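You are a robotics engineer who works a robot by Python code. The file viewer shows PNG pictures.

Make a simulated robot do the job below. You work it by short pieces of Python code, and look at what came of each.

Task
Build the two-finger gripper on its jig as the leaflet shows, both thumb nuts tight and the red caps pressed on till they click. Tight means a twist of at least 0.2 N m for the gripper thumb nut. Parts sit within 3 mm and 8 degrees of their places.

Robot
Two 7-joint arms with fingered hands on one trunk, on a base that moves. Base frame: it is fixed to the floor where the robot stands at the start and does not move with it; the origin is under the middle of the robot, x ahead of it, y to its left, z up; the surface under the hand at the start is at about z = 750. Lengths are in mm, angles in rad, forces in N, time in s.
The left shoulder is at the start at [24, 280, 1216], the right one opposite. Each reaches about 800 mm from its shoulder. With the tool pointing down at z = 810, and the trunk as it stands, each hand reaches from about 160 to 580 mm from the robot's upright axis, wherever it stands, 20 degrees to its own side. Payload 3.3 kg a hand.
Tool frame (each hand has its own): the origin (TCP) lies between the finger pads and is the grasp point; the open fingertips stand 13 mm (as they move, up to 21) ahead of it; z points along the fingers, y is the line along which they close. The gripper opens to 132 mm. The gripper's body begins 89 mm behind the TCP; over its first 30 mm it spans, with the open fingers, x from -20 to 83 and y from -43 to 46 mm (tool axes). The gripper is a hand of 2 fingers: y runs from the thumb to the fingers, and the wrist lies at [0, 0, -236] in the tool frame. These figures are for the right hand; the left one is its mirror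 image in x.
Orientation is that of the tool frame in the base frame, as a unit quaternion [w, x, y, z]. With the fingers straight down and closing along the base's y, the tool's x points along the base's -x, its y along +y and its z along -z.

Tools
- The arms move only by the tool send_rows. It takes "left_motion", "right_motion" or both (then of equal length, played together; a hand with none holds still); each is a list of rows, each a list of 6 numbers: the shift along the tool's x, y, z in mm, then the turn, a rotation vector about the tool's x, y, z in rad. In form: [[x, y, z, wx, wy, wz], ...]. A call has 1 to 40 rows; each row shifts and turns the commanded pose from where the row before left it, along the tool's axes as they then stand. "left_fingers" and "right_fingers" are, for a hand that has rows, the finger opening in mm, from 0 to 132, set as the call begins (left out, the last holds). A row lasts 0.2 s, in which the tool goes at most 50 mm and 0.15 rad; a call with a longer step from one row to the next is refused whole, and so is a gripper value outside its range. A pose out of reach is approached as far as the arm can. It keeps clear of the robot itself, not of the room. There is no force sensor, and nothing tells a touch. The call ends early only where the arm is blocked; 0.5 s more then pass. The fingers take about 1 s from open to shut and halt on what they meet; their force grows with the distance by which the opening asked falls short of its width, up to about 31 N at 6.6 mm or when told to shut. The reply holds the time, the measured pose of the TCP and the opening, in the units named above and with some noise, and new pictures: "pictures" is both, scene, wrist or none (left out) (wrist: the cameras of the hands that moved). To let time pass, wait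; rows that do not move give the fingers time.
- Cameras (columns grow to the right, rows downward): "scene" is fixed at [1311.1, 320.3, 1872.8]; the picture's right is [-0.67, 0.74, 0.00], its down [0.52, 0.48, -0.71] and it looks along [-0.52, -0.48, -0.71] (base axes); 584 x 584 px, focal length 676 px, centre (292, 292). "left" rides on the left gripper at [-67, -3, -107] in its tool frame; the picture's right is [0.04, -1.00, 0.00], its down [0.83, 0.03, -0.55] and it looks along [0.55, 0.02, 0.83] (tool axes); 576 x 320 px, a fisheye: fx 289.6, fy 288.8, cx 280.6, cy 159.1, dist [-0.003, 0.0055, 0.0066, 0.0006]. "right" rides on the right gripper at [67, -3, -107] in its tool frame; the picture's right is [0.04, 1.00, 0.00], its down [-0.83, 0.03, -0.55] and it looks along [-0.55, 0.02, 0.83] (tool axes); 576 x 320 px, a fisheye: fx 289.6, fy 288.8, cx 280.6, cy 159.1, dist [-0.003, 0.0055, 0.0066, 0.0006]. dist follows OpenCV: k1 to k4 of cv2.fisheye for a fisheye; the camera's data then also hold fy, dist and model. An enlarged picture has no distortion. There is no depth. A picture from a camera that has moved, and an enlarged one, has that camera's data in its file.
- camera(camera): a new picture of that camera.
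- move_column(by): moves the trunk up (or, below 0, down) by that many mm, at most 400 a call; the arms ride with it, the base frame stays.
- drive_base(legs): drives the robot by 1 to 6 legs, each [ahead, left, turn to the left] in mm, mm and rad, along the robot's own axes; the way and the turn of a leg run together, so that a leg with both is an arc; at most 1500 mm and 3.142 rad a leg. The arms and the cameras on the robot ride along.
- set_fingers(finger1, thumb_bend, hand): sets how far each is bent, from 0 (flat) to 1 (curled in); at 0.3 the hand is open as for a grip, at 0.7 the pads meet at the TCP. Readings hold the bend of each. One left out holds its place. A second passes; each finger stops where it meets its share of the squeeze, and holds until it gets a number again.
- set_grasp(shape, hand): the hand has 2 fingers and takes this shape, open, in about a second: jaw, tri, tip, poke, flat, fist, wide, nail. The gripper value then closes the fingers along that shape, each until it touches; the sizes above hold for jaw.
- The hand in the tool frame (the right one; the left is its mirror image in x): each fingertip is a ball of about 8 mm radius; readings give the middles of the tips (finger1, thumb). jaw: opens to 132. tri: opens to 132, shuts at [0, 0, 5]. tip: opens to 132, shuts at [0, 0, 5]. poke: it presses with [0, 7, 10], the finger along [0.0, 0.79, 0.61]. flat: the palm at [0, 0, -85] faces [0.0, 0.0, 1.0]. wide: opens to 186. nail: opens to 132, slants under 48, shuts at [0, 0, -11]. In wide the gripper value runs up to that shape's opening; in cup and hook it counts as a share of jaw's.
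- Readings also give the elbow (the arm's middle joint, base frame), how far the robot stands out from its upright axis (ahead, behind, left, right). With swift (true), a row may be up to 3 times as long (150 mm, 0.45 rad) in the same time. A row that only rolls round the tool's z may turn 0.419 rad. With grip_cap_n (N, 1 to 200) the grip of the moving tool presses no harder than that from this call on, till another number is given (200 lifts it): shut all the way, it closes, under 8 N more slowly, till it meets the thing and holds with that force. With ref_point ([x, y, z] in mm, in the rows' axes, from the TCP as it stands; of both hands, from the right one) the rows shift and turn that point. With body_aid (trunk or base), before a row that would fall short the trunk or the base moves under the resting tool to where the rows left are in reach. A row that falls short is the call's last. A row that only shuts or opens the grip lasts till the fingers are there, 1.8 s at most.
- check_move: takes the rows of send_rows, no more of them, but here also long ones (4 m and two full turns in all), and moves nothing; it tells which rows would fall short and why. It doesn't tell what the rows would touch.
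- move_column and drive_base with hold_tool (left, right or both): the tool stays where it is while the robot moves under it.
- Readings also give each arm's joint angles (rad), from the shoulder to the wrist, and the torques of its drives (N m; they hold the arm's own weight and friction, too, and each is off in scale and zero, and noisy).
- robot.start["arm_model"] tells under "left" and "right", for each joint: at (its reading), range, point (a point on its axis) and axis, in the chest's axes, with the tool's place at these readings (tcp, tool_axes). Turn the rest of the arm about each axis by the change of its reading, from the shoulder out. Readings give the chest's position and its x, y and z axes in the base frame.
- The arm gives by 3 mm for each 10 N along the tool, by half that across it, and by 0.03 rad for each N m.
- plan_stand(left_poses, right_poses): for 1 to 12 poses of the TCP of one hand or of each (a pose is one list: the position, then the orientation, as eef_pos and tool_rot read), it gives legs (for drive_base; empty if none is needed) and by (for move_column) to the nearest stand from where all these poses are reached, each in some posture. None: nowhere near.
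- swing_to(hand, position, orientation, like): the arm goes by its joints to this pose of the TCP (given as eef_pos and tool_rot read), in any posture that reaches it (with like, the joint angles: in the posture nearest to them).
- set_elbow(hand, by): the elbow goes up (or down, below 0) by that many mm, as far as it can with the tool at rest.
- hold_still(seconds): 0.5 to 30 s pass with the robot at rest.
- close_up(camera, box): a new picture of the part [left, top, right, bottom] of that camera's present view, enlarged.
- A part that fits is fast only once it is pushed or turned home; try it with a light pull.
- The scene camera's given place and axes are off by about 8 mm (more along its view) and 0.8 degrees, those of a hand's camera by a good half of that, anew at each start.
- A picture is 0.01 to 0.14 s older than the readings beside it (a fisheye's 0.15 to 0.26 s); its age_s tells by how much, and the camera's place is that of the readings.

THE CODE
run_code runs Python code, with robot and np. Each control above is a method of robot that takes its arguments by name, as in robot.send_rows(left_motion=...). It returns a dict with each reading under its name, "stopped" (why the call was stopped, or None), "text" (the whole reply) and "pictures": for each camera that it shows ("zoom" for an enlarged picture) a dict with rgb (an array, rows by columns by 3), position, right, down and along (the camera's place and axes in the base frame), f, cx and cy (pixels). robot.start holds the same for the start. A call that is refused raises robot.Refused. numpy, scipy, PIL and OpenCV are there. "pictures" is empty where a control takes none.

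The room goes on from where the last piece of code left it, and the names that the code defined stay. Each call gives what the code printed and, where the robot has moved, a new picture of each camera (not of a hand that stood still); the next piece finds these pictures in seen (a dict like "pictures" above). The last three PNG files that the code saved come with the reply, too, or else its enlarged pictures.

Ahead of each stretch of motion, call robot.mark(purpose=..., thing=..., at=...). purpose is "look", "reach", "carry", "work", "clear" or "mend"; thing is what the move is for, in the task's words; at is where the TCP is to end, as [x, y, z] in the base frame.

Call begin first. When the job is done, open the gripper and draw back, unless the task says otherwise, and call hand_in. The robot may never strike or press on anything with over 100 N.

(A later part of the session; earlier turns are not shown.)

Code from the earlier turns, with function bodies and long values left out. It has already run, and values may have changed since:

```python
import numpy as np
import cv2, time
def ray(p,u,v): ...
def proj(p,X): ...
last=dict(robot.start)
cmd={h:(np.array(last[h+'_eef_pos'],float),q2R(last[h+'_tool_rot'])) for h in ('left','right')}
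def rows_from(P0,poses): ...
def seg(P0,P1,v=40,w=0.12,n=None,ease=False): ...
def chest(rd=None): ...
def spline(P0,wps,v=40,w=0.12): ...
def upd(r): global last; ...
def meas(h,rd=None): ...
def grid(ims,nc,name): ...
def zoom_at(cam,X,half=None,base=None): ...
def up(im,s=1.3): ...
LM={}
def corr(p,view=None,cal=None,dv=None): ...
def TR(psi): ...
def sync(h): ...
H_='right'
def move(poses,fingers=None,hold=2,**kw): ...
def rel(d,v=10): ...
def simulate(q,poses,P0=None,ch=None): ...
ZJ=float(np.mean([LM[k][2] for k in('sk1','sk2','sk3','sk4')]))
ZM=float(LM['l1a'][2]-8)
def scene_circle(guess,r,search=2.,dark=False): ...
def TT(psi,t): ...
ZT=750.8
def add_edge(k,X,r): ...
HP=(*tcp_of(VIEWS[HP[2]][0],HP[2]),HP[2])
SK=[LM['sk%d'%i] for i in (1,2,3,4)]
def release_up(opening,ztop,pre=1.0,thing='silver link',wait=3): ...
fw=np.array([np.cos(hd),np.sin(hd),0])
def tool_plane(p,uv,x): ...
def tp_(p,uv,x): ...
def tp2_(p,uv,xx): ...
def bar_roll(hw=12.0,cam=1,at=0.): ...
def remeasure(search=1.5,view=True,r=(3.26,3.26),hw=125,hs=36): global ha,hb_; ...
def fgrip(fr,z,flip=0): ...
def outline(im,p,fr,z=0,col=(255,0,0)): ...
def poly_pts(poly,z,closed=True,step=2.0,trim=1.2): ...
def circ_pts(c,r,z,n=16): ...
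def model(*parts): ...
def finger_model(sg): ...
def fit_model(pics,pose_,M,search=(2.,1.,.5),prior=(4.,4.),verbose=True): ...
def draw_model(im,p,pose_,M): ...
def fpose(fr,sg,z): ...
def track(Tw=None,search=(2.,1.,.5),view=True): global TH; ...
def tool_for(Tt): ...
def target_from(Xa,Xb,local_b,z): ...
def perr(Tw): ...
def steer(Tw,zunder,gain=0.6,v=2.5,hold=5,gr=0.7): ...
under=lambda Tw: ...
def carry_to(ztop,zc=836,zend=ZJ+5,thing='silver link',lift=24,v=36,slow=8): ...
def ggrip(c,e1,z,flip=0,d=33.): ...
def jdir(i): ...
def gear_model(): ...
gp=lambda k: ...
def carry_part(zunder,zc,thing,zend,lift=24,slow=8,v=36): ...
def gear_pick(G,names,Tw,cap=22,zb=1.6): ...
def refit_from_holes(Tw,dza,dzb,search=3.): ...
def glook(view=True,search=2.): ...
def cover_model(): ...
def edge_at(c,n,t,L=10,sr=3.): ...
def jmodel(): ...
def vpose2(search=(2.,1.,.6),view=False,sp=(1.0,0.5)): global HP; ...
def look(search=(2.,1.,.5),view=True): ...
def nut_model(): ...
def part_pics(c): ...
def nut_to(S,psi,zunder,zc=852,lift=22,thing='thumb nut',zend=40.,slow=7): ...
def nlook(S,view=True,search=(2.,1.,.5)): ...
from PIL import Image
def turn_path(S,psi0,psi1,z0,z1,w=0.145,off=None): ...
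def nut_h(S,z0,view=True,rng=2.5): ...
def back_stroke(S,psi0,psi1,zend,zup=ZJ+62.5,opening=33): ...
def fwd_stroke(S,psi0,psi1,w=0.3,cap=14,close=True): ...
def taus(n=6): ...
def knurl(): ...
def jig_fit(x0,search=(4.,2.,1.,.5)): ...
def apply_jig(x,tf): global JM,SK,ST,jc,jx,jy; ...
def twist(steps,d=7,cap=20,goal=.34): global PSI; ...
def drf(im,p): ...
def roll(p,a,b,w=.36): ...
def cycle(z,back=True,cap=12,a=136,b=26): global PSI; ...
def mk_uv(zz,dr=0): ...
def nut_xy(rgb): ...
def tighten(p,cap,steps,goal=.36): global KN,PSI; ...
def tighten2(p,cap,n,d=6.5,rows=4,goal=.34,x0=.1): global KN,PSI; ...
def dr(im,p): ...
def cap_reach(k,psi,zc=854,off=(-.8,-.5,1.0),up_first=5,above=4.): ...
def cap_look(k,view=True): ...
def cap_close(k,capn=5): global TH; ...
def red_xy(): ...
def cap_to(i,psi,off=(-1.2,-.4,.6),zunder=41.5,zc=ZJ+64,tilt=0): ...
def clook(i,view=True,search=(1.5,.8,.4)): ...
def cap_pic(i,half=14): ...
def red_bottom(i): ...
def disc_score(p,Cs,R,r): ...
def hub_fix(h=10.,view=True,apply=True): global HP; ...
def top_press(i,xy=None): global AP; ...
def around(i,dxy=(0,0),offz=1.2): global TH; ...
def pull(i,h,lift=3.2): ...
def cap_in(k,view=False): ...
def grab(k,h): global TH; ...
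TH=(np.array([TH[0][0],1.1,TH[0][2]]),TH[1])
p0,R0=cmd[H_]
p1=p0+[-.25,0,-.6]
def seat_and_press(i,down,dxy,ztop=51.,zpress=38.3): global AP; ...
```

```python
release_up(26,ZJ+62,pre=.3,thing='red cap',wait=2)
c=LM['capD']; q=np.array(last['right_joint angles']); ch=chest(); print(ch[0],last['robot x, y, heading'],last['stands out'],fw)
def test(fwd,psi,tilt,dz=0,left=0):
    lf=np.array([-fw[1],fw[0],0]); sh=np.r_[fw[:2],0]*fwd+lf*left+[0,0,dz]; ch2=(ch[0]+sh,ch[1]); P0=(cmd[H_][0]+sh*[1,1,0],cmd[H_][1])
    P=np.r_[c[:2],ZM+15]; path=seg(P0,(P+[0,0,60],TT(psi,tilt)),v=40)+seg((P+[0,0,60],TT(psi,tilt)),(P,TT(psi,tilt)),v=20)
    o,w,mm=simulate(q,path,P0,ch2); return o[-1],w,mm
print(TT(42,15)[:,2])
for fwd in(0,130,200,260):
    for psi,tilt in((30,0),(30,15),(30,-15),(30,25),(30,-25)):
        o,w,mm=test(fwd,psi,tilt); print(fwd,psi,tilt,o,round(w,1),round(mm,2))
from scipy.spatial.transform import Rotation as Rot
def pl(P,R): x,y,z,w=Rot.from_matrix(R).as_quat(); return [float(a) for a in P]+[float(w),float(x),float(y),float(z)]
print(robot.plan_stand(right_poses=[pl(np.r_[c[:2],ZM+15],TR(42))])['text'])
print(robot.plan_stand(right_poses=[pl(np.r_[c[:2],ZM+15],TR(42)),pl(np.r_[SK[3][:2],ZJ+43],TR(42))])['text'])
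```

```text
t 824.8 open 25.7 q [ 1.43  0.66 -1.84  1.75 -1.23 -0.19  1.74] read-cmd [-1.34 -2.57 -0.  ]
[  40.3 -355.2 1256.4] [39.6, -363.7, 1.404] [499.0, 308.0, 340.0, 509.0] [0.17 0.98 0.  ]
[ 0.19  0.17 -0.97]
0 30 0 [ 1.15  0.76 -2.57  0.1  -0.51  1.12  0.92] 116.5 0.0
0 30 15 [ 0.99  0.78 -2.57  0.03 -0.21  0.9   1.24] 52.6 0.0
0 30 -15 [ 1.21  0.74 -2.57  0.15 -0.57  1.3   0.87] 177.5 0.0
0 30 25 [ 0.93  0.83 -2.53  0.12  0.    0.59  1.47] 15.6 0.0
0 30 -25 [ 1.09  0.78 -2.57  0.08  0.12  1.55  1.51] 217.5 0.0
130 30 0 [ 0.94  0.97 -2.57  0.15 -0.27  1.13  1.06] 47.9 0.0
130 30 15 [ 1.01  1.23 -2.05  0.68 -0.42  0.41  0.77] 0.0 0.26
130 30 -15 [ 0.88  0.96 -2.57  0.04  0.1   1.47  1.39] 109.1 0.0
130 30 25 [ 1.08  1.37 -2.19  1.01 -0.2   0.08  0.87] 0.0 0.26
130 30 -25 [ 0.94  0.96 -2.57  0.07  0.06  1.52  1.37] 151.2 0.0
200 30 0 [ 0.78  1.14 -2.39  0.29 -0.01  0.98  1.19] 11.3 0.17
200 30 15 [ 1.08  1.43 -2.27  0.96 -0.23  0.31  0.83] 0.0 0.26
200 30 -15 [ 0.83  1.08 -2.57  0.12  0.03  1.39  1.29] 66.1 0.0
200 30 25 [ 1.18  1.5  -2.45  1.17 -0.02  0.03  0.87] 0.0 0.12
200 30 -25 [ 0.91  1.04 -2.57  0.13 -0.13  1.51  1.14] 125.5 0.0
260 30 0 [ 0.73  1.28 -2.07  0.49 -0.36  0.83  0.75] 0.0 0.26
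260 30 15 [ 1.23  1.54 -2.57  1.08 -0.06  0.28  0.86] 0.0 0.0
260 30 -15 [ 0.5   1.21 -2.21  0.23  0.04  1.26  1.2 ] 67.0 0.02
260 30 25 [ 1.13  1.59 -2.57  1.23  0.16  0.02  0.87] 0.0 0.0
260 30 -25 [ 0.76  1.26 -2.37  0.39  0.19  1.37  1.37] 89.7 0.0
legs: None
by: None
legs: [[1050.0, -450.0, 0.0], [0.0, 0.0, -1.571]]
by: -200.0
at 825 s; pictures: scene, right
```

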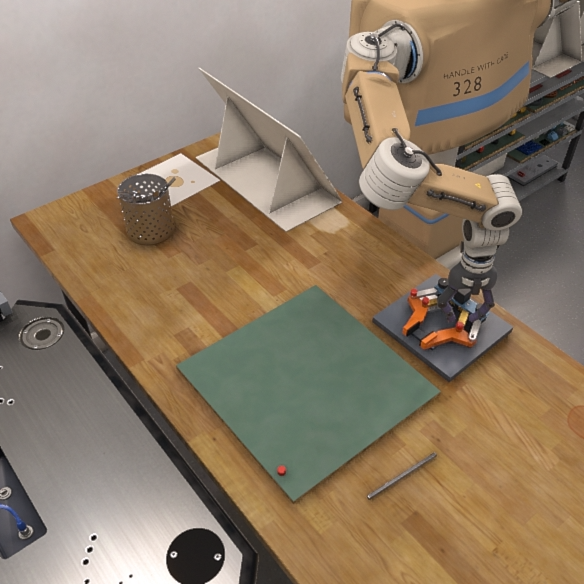

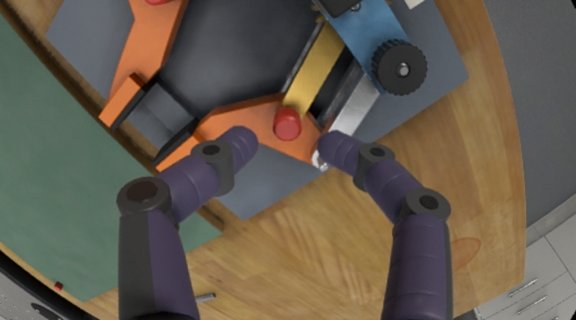

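```python
def test2(fwd,psi,tilt,dz=0,left=0):
    lf=np.array([-fw[1],fw[0],0]); sh=np.r_[fw[:2],0]*fwd+lf*left+[0,0,dz]; ch2=(ch[0]+sh,ch[1]); P0=(cmd[H_][0]+sh*[1,1,0],cmd[H_][1])
    P=np.r_[c[:2],ZM+15]; path=seg(P0,(P+[0,0,60],TT(psi,tilt)),v=40)+seg((P+[0,0,60],TT(psi,tilt)),(P,TT(psi,tilt)),v=20)
    o,w,mm=simulate(q,path,P0,ch2); Q=np.r_[SK[3][:2],ZJ+43]
    p2=seg(path[-1],(P+[0,0,55],TT(psi,tilt)),v=20)+seg((P+[0,0,55],TT(psi,tilt)),(Q+[0,0,22],TT(42,tilt)),v=40)+seg((Q+[0,0,22],TT(42,tilt)),(Q,TT(42,tilt)),v=20)
    o2,w2,m2=simulate(o[-1],p2,path[-1],ch2); print(fwd,psi,tilt,dz,'cap',o[-1],round(w,1),'| pin',o2[-1],round(w2,1),round(m2,2))
for fwd in(200,220,240,260,280,320):
    for tilt in(0,4): test2(fwd,30,tilt)
test2(220,30,0,dz=-50); test2(200,30,0,dz=-80)
im=robot.camera(camera='scene')['pictures']['scene']; p=corr(im); a=up(im['rgb'],2).copy()
for k in(0,130,260):
    b=np.r_[last['robot x, y, heading'][:2],0]+np.r_[fw[:2],0]*k
    for u,v in proj(p,b+np.array([[0,0,0],[0,0,750]])): cv2.circle(a,(int(u*2),int(v*2)),4,(255,0,0),-1)
Image.fromarray(a).save('/tmp/s.png'); print(last['stands out'],last['left_eef_pos'],last['left_elbow'])
```

```text
200 30 0 0 cap [ 0.78  1.14 -2.39  0.29 -0.01  0.98  1.19] 11.3 | pin [ 1.54  0.63 -2.38  2.34 -0.92 -0.58  2.2 ] 0.0 0.0
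200 30 4 0 cap [ 0.84  1.18 -2.07  0.39 -0.46  0.78  0.72] 0.0 | pin [ 1.28  0.68 -2.03  2.37 -1.32 -0.68  2.34] 0.0 0.06
220 30 0 0 cap [ 0.69  1.12 -2.22  0.2  -0.15  1.01  1.02] 0.0 | pin [ 1.03 -0.01 -1.59  0.03 -1.47 -0.    0.71] 174.4 0.0
220 30 4 0 cap [ 0.86  1.27 -2.07  0.55 -0.43  0.7   0.72] 0.0 | pin [ 1.41  0.56 -2.3   2.43 -1.15 -0.74  2.45] 0.0 0.0
240 30 0 0 cap [ 0.72  1.19 -2.08  0.33 -0.38  0.91  0.76] 0.0 | pin [ 1.55  0.5  -2.57  2.45 -0.8  -0.73  2.32] 2.2 0.0
240 30 4 0 cap [ 0.87  1.34 -2.13  0.67 -0.35  0.66  0.77] 0.0 | pin [ 1.51  0.36 -2.56  2.47 -0.92 -0.83  2.55] 74.3 0.0
260 30 0 0 cap [ 0.73  1.28 -2.07  0.49 -0.36  0.83  0.75] 0.0 | pin [ 1.49  0.48 -2.56  2.49 -0.84 -0.82  2.39] 11.6 0.0
260 30 4 0 cap [ 0.89  1.39 -2.22  0.75 -0.24  0.64  0.83] 0.0 | pin [ 1.44  0.31 -2.57  2.51 -1.01 -0.91  2.7 ] 17.3 0.0
280 30 0 0 cap [ 0.73  1.35 -2.13  0.6  -0.24  0.78  0.82] 0.0 | pin [ 1.43  0.45 -2.57  2.51 -0.88 -0.9   2.46] 20.4 0.0
280 30 4 0 cap [ 0.92  1.43 -2.34  0.8  -0.12  0.62  0.9 ] 0.0 | pin [ 1.36  0.27 -2.57  2.51 -1.08 -0.97  2.8 ] 25.9 0.0
320 30 0 0 cap [ 0.7   1.41 -2.35  0.7   0.12  0.74  1.07] 0.0 | pin [ 1.26  0.42 -2.57  2.51 -0.96 -1.04  2.56] 35.7 0.0
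320 30 4 0 cap [ 0.9   1.46 -2.55  0.84  0.16  0.59  1.06] 0.0 | pin [ 1.19  0.23 -2.57  2.51 -1.26 -1.09  3.  ] 46.1 0.0
220 30 0 -50 cap [ 1.04  1.24 -2.12  0.37 -0.79  0.84  0.42] 0.0 | pin [ 1.79  0.5  -2.57  2.51 -0.8  -0.53  2.36] 19.1 0.0
200 30 0 -80 cap [ 1.28  1.24 -2.32  0.4  -0.87  0.85  0.41] 0.0 | pin [ 1.96  0.5  -2.57  2.51 -0.78 -0.35  2.34] 18.9 0.0
[499.0, 308.0, 340.0, 509.0] [68.5, 45.7, 1128.5] [-117.8, -104.9, 1447.8]
at 825 s; pictures: s.png
```

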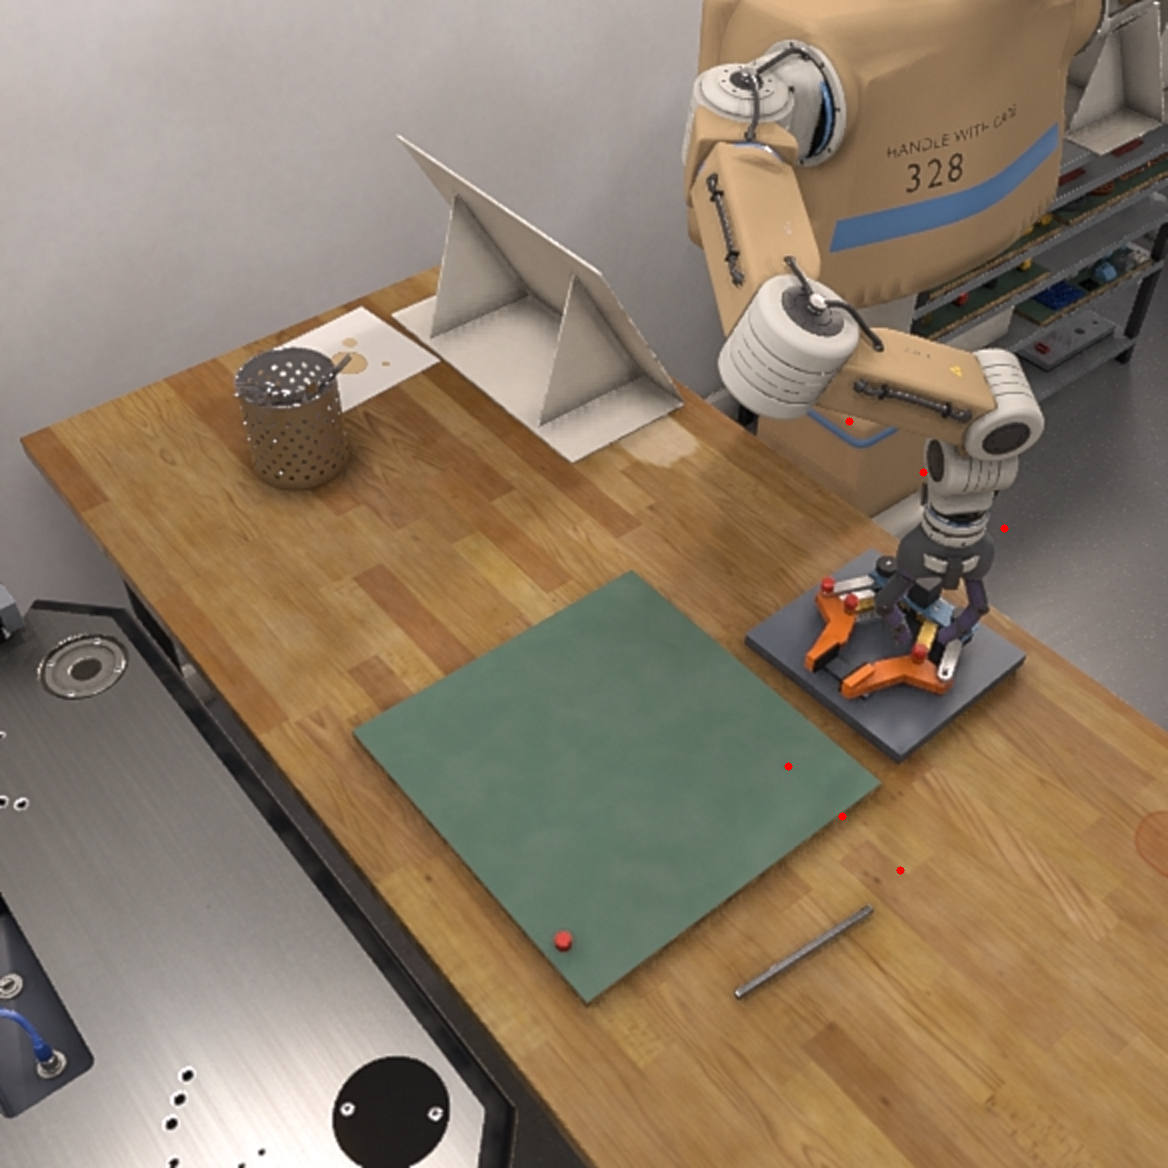

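```python
vpose2()
z=robot.close_up(camera='right',box=[400,0,576,320])['pictures']['zoom']; z['hand']='right'
b=robot.camera(camera='right')['pictures']['right']; b['hand']='right'; pb=corr(b,HP[2])
def onz(p,u,v,z):
    d=ray(p,u,v); return p['position']+d*(z-p['position'][2])/d[2]
Image.fromarray(b['rgb']).resize((1728,960),Image.BICUBIC).save('/tmp/b.png')
for uv in((478,5),(505,80),(520,160),(526,240),(524,281),(470,305)): print(uv,onz(pb,*uv,ZT))
ps=corr(robot.camera(camera='scene')['pictures']['scene'])
for uv in((341,202),(400,240),(440,264),(520,317),(583,363)): print(uv,onz(ps,*uv,ZT))
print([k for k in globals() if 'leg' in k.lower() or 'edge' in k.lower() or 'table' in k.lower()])
```

```text
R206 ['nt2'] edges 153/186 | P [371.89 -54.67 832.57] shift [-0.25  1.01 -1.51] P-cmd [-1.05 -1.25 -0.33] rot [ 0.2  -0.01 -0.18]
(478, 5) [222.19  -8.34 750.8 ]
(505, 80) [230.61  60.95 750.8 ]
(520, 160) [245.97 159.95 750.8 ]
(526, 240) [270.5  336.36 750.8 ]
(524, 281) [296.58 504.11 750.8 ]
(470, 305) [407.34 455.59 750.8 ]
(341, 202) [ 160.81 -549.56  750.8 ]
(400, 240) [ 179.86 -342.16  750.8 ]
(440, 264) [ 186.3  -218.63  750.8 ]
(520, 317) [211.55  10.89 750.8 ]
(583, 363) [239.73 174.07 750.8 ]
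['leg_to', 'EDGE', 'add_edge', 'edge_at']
at 825 s; pictures: b.png
```

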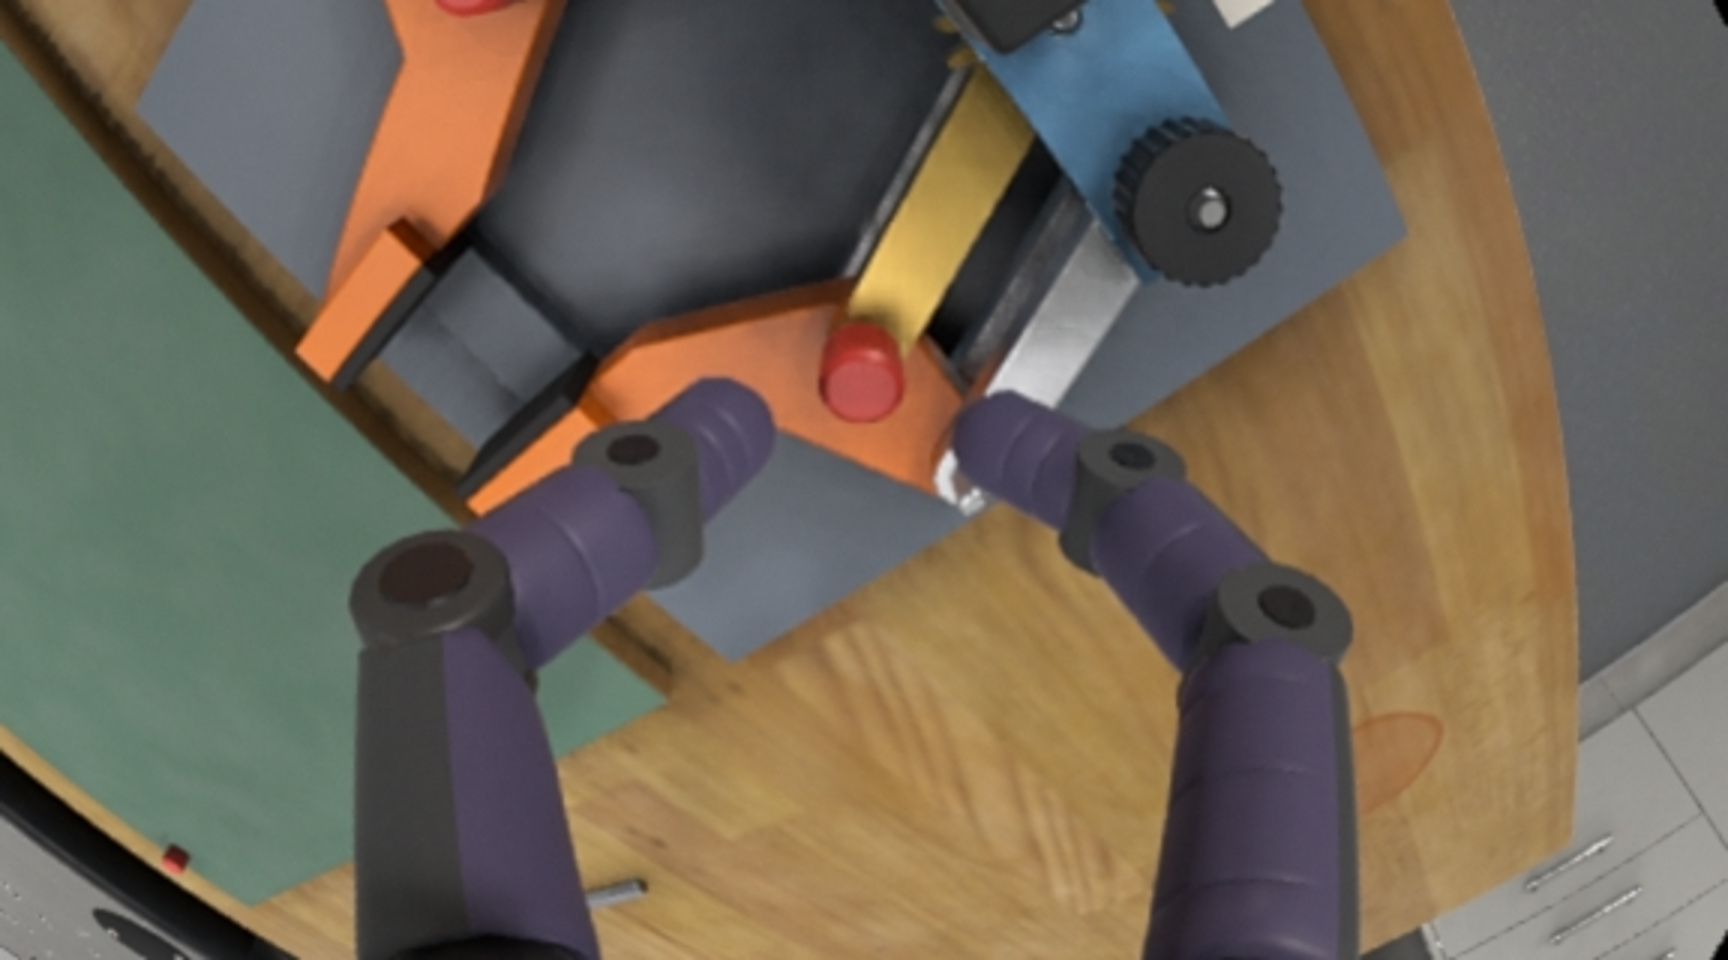

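```python
test2(280,30,0,left=9); c=LM['capD']
Pm=np.array([630.,-95,850]); robot.mark(purpose='reach',thing='red cap',at=[float(c[0]),float(c[1]),float(ZM+14.9)])
p0,R0=cmd[H_]; path=spline(cmd[H_],[(p0+[25,-4,14],TR(41)),(Pm,TR(33))],v=38)
o,w,mm=simulate(np.array(last['right_joint angles']),path); print(len(path),o[-1],w,mm); assert w<1
move(path,hold=0)
r=upd(robot.drive_base(legs=[[280.,9.,0.]],hold_tool='right')); print(r['stopped'],last['robot x, y, heading'],last['right_eef_pos'],last['right_joint angles'],last['time_s'])
sync(H_); print(cmd[H_][0],np.degrees(Rot.from_matrix(cmd[H_][1]@TR(33).T).as_rotvec()))
```

```text
280 30 0 0 cap [ 0.6   1.28 -2.05  0.43 -0.2   0.88  0.85] 0.0 | pin [ 1.43  0.54 -2.57  2.51 -0.86 -0.9   2.36] 20.4 0.0
7 [ 1.51  1.09 -1.94  1.23 -1.14  0.11  1.  ] 1.5639196353009352e-09 0.23019986524628333
t 826.7 open 25.7 q [ 1.51  1.11 -1.94  1.28 -1.15  0.09  1.02] read-cmd [ 1.1 -3.7 -0.1]
None [74.3, -89.4, 1.4] [628.7, -98.9, 851.3] [1.463, 2.059, -2.011, 2.11, -1.059, -0.223, 0.803] 832.7
[629.08 -99.08 850.3 ] [ 0.11 -0.13 -0.04]
at 833 s; pictures: scene, right, left
```

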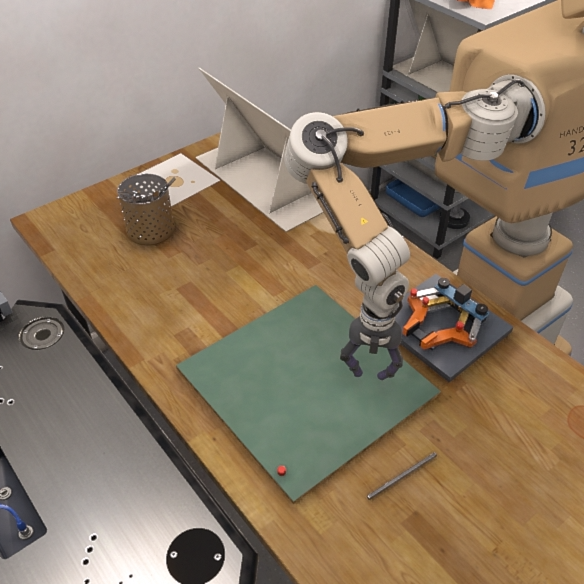

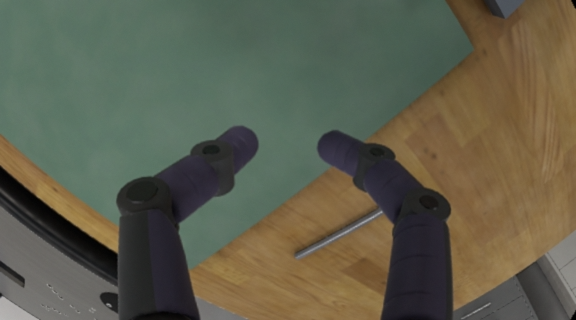

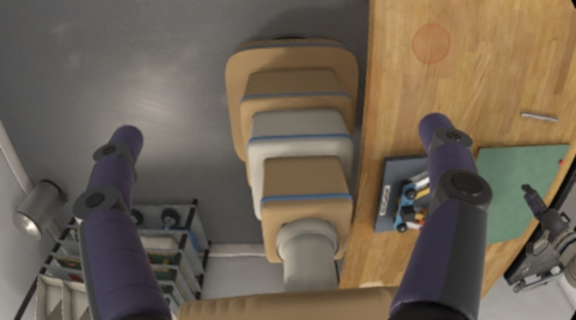

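```python
R_=TR(30); P_=np.r_[c[:2],ZM+14.9+6]-np.array([-.8,-1.5,.5])
path=spline(cmd[H_],[(np.r_[P_[:2]-[70,-3],836.],TR(31)),(np.r_[P_[:2]-[8,0],812.],R_),(P_+[0,0,12],R_)],v=34)+[(P_+[0,0,6],R_),(P_+[0,0,2],R_),(P_,R_)]
o,w,mm=simulate(np.array(last['right_joint angles']),path+[(P_-[0,0,7],R_)]); print(len(path),o[-2],o[-1],w,mm)
t=robot.check_move(right_motion=rows_from(cmd[H_],path+[(P_-[0,0,7],R_)]))['text']; print(t)
if 'every row' in t:
    robot.mark(purpose='reach',thing='red cap',at=[float(c[0]),float(c[1]),float(ZM+14.9)])
    move(path,fingers=26,hold=5); print(last['chest position']); h=cap_in('capD',True)
```

```text
11 [ 0.75  1.32 -2.26  0.53 -0.11  0.85  0.96] [ 0.66  1.28 -2.2   0.46 -0.06  0.88  1.  ] 5.361491988329633e-06 0.20947210646474002
every row is in reach
right fingertips at the last pose, as now bent (base frame): [[849.0, -94.0, 771.0], [871.0, -131.0, 771.0]]
t 836.8 open 25.7 q [ 0.74  1.35 -2.11  0.57 -0.29  0.81  0.78] read-cmd [-0.96 -1.43  0.48]
[80.2, -83.4, 1255.4]
R207 capD:0.01 | P [ 858.14 -112.3   784.6 ] P-cmd [-1.52  0.27  1.38] rot [ 0.14  0.01 -0.18]
cap in tool [ 0.27 -1.92  9.7 ] [[0.0, 21.0, 4.4], [0.2, -21.9, 5.7]] TCP over mat 21.78
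hubs [(array([  9.4,  36.2, -12.1]), 3.5), (array([  9.4, -30.8, -15.2]), 3.7)] shift [[-0.05, 0.4, 1.34], [-0.0, -0.6, 1.2]]
=> cap in tool [ 0.25 -1.92  9.72] TCP over mat 21.80
at 837 s; pictures: scene, right, h.png
```

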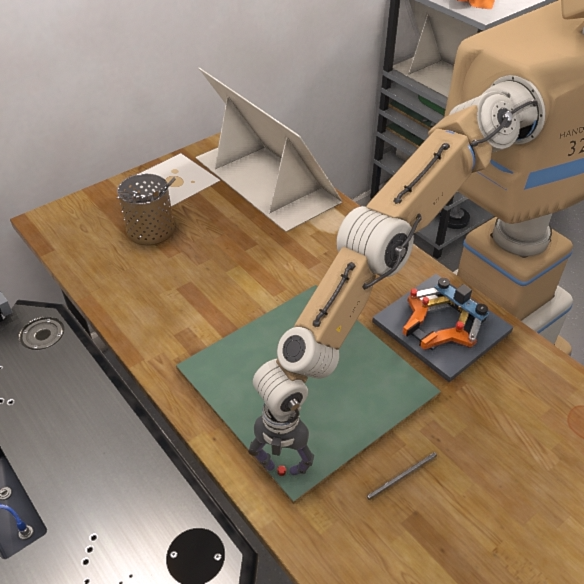

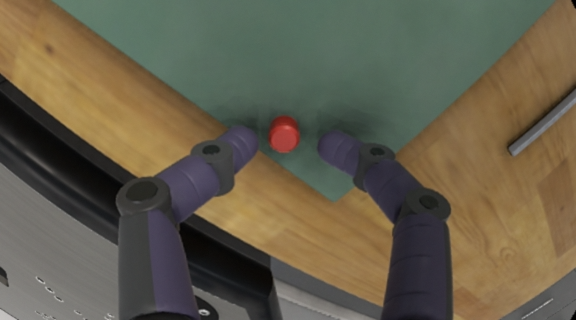

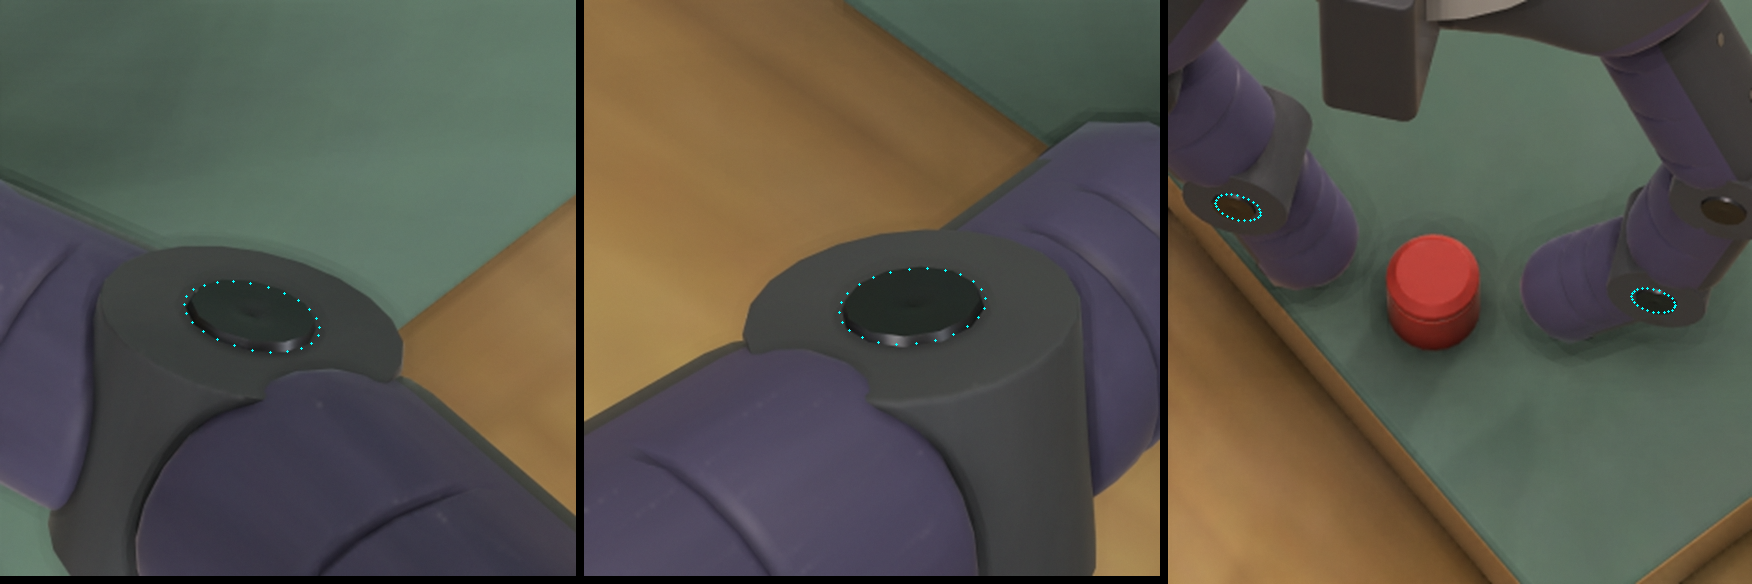

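```python
p0,R0=cmd[H_]; p1=p0+R0@np.array([.15,-1.3,6.6])
move(seg((p0,R0),(p1,R0),v=1.8),hold=3); h=cap_in('capD',True)
if abs(h[0])<.4 and 2.5<h[2]<3.2 and abs(h[1])<1.2: grab('capD',h)
```

```text
t 838.3 open 26.0 q [ 0.67  1.32 -2.08  0.51 -0.24  0.84  0.82] read-cmd [-2.08  0.57 -1.02]
R208 capD:0.01 | P [ 859.12 -112.04  777.6 ] P-cmd [-1.06  1.73  0.98] rot [ 0.1   0.1  -0.18]
cap in tool [ 1.23 -1.64  2.69] [[0.0, 21.0, 4.4], [0.2, -21.9, 5.7]] TCP over mat 14.78
hubs [(array([  9.4,  36.2, -12.1]), 3.5), (array([  9.4, -30.8, -15.3]), 3.7)] shift [[-0.4, 0.6, 0.97], [-0.3, -0.0, 1.24]]
=> cap in tool [ 1.06 -1.64  3.  ] TCP over mat 15.08
at 838 s; pictures: scene, right, h.png
```

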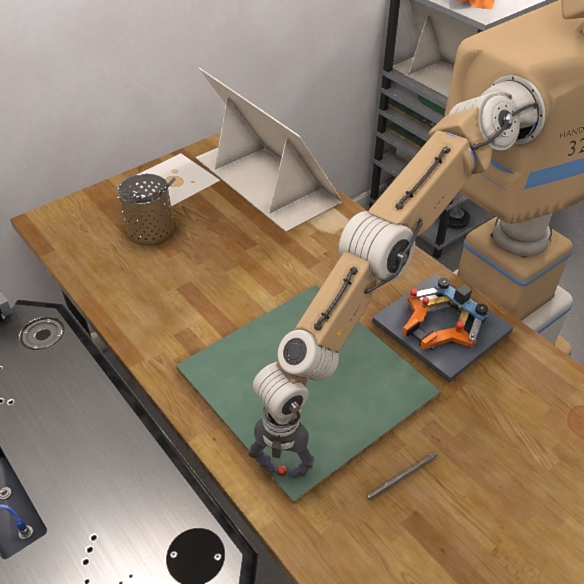

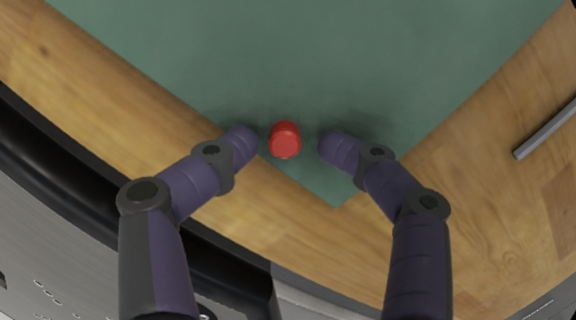

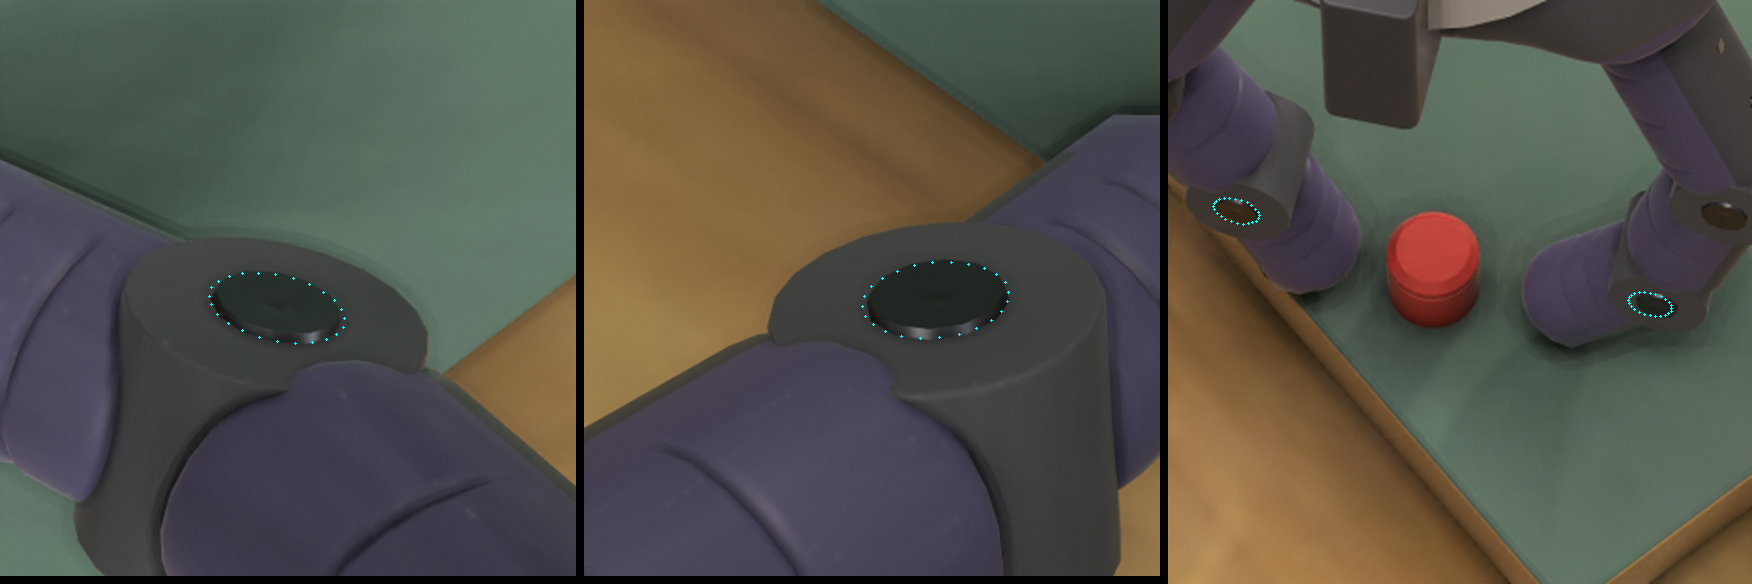

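```python
p0,R0=cmd[H_]; p1=p0+R0@np.array([.8,-1.0,.05])
move([(p1,R0)],hold=3); h=cap_in('capD',True)
if abs(h[0])<.4 and 2.5<h[2]<3.2 and abs(h[1])<1.3: grab('capD',h)
```

```text
t 839.2 open 25.4 q [ 0.67  1.32 -2.07  0.52 -0.24  0.84  0.82] read-cmd [-0.99  0.83  1.03]
R209 capD:0.00 | P [ 858.5  -113.01  777.74] P-cmd [-1.49  2.02  1.17] rot [ 0.23 -0.01 -0.2 ]
cap in tool [ 0.22 -1.1   2.84] [[0.0, 21.0, 4.4], [0.2, -21.9, 5.7]] TCP over mat 14.92
hubs [(array([  9.4,  35.8, -12.1]), 3.5), (array([  9.4, -30.6, -15.3]), 3.7)] shift [[-0.1, 0.6, 1.17], [-0.0, -0.1, 1.22]]
=> cap in tool [ 0.19 -1.1   2.88] TCP over mat 14.97
t 840.3 open 11.5 q [ 0.65  1.31 -2.07  0.5  -0.23  0.85  0.83] read-cmd [-0.79  0.83  0.63]
[[0.1, 13.9, 4.9], [1.0, -14.3, 5.6]]
at 840 s; pictures: scene, right, h.png, t.png
```

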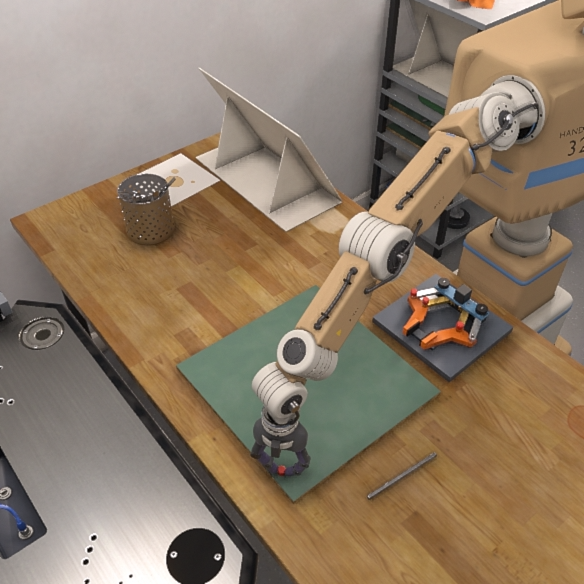

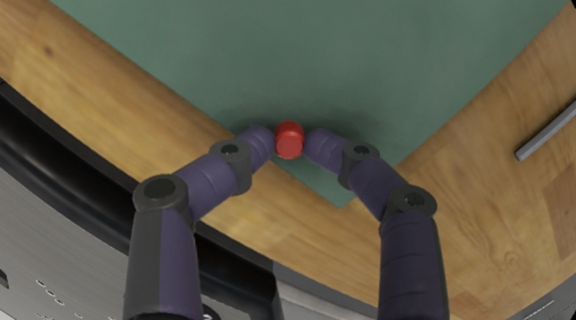

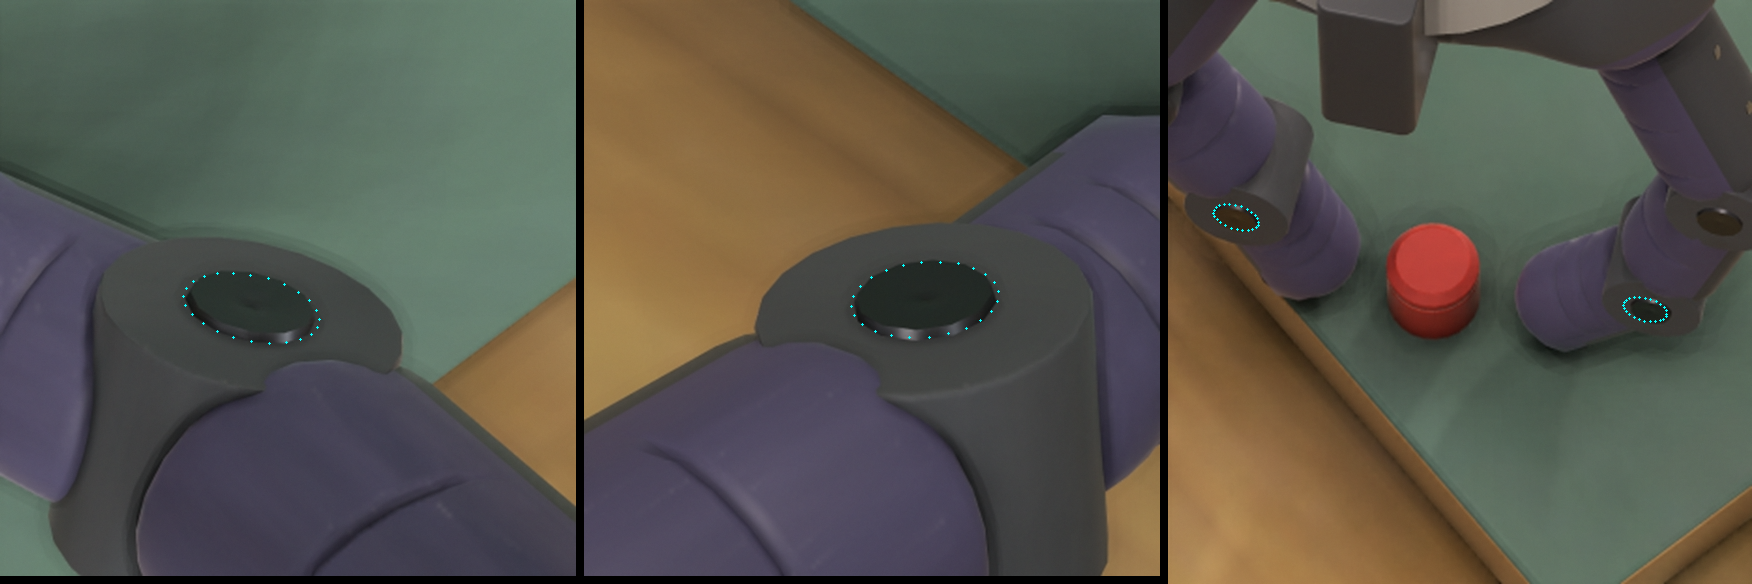

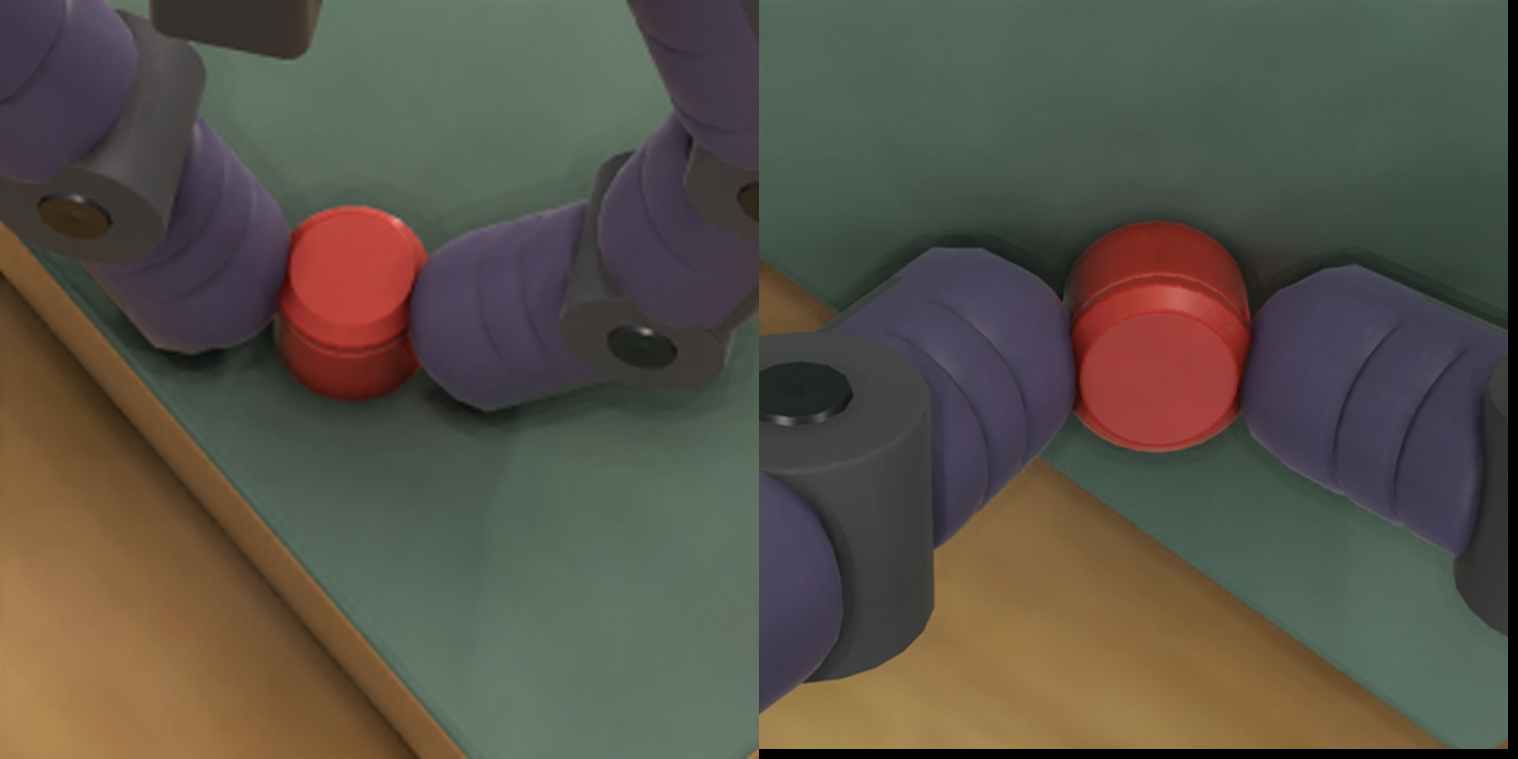

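```python
C,fr=scene_circle(SK[3]+[0,0,35.85],2.95,2.5); print('pin 4',C-LM['tp4'],fr)
if fr>.6: add_edge('tp4',C,2.95)
for k,i in(('cp3',2),('cp2',1),('cp1',0)):
    C,fr=scene_circle(np.r_[LM['tp%d'%(i+1)][:2],ZJ+40.55],5.8,1.); print(k,(C-LM['tp%d'%(i+1)])[:2],fr)
T=LM['tp4']; robot.mark(purpose='carry',thing='red cap',at=[float(T[0]),float(T[1]),float(ZJ+43.5)])
p0,R0=cmd[H_]; a=red_xy(); move(seg((p0,R0),(p0+[0,0,9],R0),v=4.5),hold=0); b=red_xy(); print(a,b)
if np.abs(a-b).max()<14:
    p0,R0=cmd[H_]; path=spline(cmd[H_],[(p0+[-14,2,12],R0),(np.array([760.,-98,810]),TR(33)),(np.array([620.,-72,814]),TR(38))],v=34)
    o,w,mm=simulate(np.array(last['right_joint angles']),path); print(len(path),o[-1],w,mm); assert w<1
    move(path,hold=0); print(red_xy())
    r=upd(robot.drive_base(legs=[[-160.,0.,0.]],hold_tool='right')); print(r['stopped'],last['robot x, y, heading'],last['right_eef_pos'],last['right_joint angles'],last['time_s'])
    sync(H_); print(cmd[H_][0],np.degrees(Rot.from_matrix(cmd[H_][1]@TR(38).T).as_rotvec()),red_xy(),last['right_fingertips'])
```

```text
pin 4 [ 0.49 -0.27  0.  ] 0.8194444444444444
cp3 [ 0.24 -0.5 ] 0.8055555555555556
cp2 [ 0.12 -0.1 ] 0.8472222222222222
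cp1 [-0.   -0.26] 0.7083333333333334
t 841.2 open 11.1 q [ 0.75  1.36 -2.11  0.57 -0.3   0.81  0.77] read-cmd [-0.89  0.63 -0.17]
[297.4 289.3 230.9] [298.5 292.4 227.6]
8 [ 1.21  1.82 -2.02  2.04 -0.79 -0.25  0.83] 8.12778504536886e-08 0.4115876964495011
t 844.0 open 10.5 q [ 1.13  1.83 -1.97  2.05 -0.76 -0.24  0.83] read-cmd [-1.8  0.1 -1.8]
[295.3 285.9 222.6]
None [48.4, -245.4, 1.401] [619.7, -72.9, 814.0] [1.22, 1.388, -1.735, 1.648, -1.054, -0.101, 0.972] 847.7
[619.5  -70.87 813.85] [-0.    0.23  0.12] [294.3 277.  216.4] [[0.8, 13.4, 5.2], [0.2, -12.3, 5.5]]
at 848 s; pictures: scene, right, left, 4437_zoom.png, 4440_zoom.png, 4446_zoom.png
```

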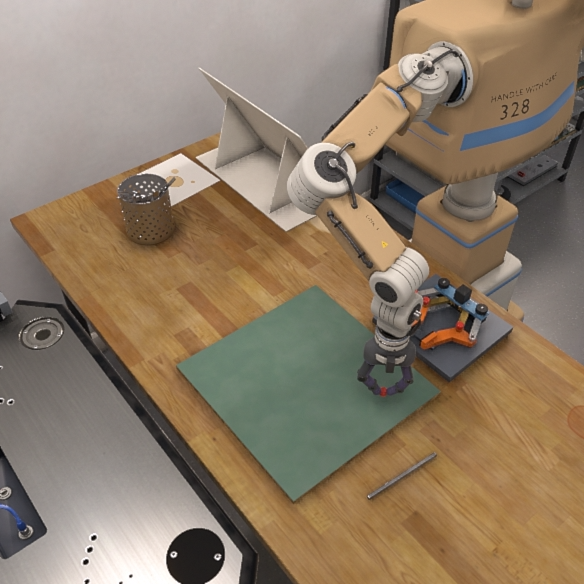

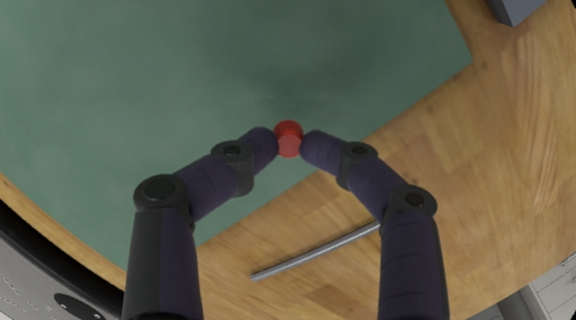

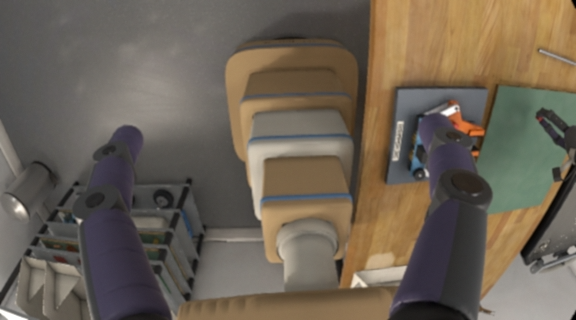

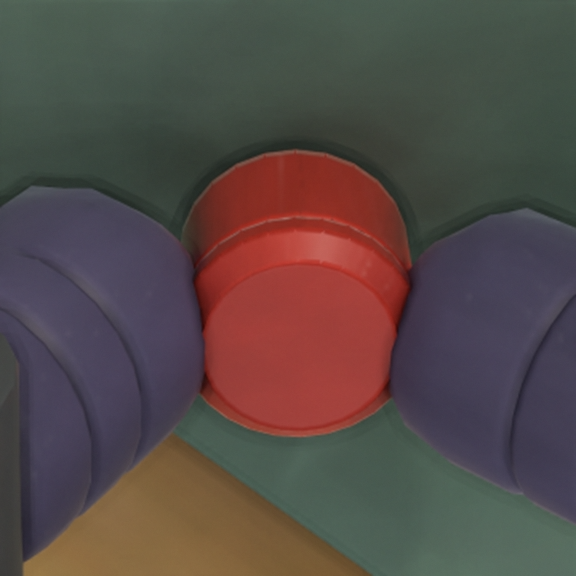

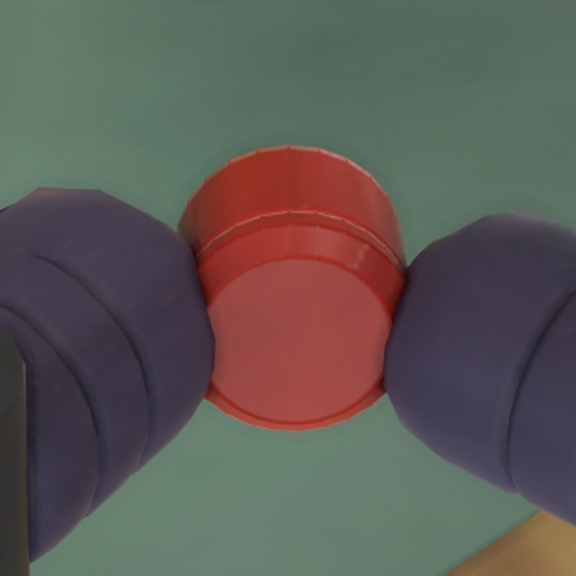

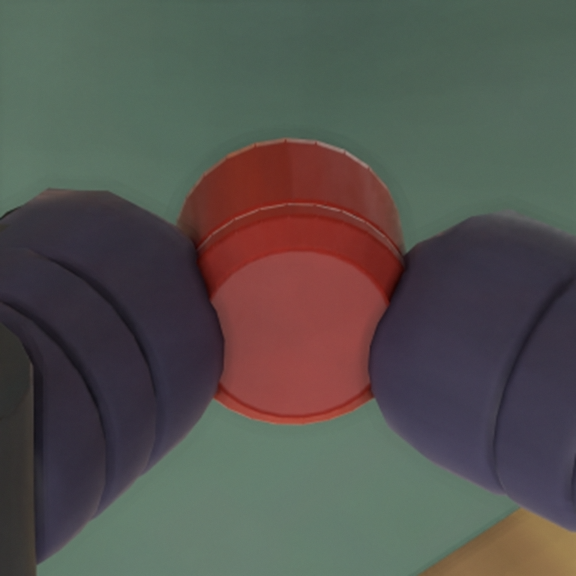

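```python
P_,R_=meas(H_)
a=zoom_at('scene',P_+[0,0,-6],20); Image.fromarray(up(a['rgb'],1.3)).save('/tmp/a.png'); print(red_xy())
```

```text
[294.4 276.9 216.1]
at 848 s; pictures: a.png
```

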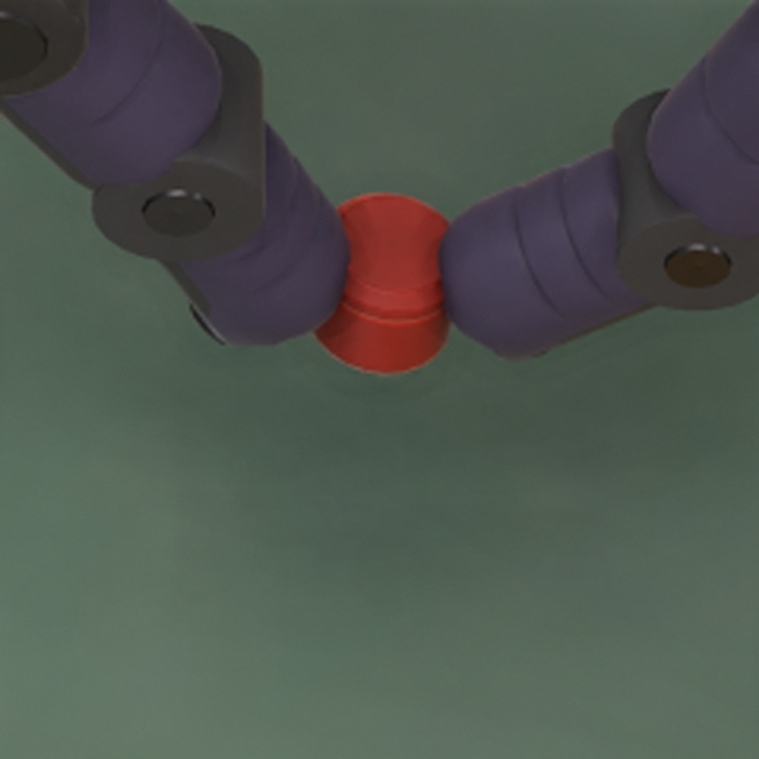

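```python
p0,R0=cmd[H_]; R_=TR(38); e=np.r_[p0[:2],778.2]
robot.mark(purpose='mend',thing='red cap',at=[float(x) for x in e])
move([(np.r_[p0[:2],z],R_) for z in(806,796,787,782,779.5,778.2)],hold=1); print(red_xy())
move([(e,R_),(e-[0,0,.6],R_),(e-[0,0,1.2],R_)],fingers=23,hold=2)
g=np.r_[cmd[H_][0][:2]+[-.8,-.8],ZM+12.08]; C,fr=scene_circle(g,5.8,3.5); print(C,fr)
add_edge('capD',C,5.8); h=cap_in('capD',True)
```

```text
t 849.1 open 10.1 q [ 1.13  1.32 -1.76  1.56 -0.93 -0.1   0.95] read-cmd [ 0.6   0.67 -0.7 ]
[291.7 276.7 216.9]
t 850.9 open 22.8 q [ 1.12  1.32 -1.76  1.56 -0.93 -0.1   0.95] read-cmd [-0.4  -0.03  0.2 ]
[617.73 -70.79 774.9 ] 0.5972222222222222
R210 capD:0.01 | P [619.66 -69.43 776.58] P-cmd [ 0.16  1.45 -0.42] rot [0.11 0.1  0.17]
cap in tool [2.36 0.12 1.68] [[0.2, 19.5, 6.2], [-0.4, -20.4, 5.1]] TCP over mat 13.76
hubs [(array([  9.4,  35.2, -11.5]), 3.3), (array([  9.4, -29.4, -15.5]), 3.9)] shift [[-1.1, -0.0, 1.3], [-1.25, -0.6, 1.24]]
=> cap in tool [1.78 0.12 2.7 ] TCP over mat 14.78
at 851 s; pictures: scene, right, h.png
```

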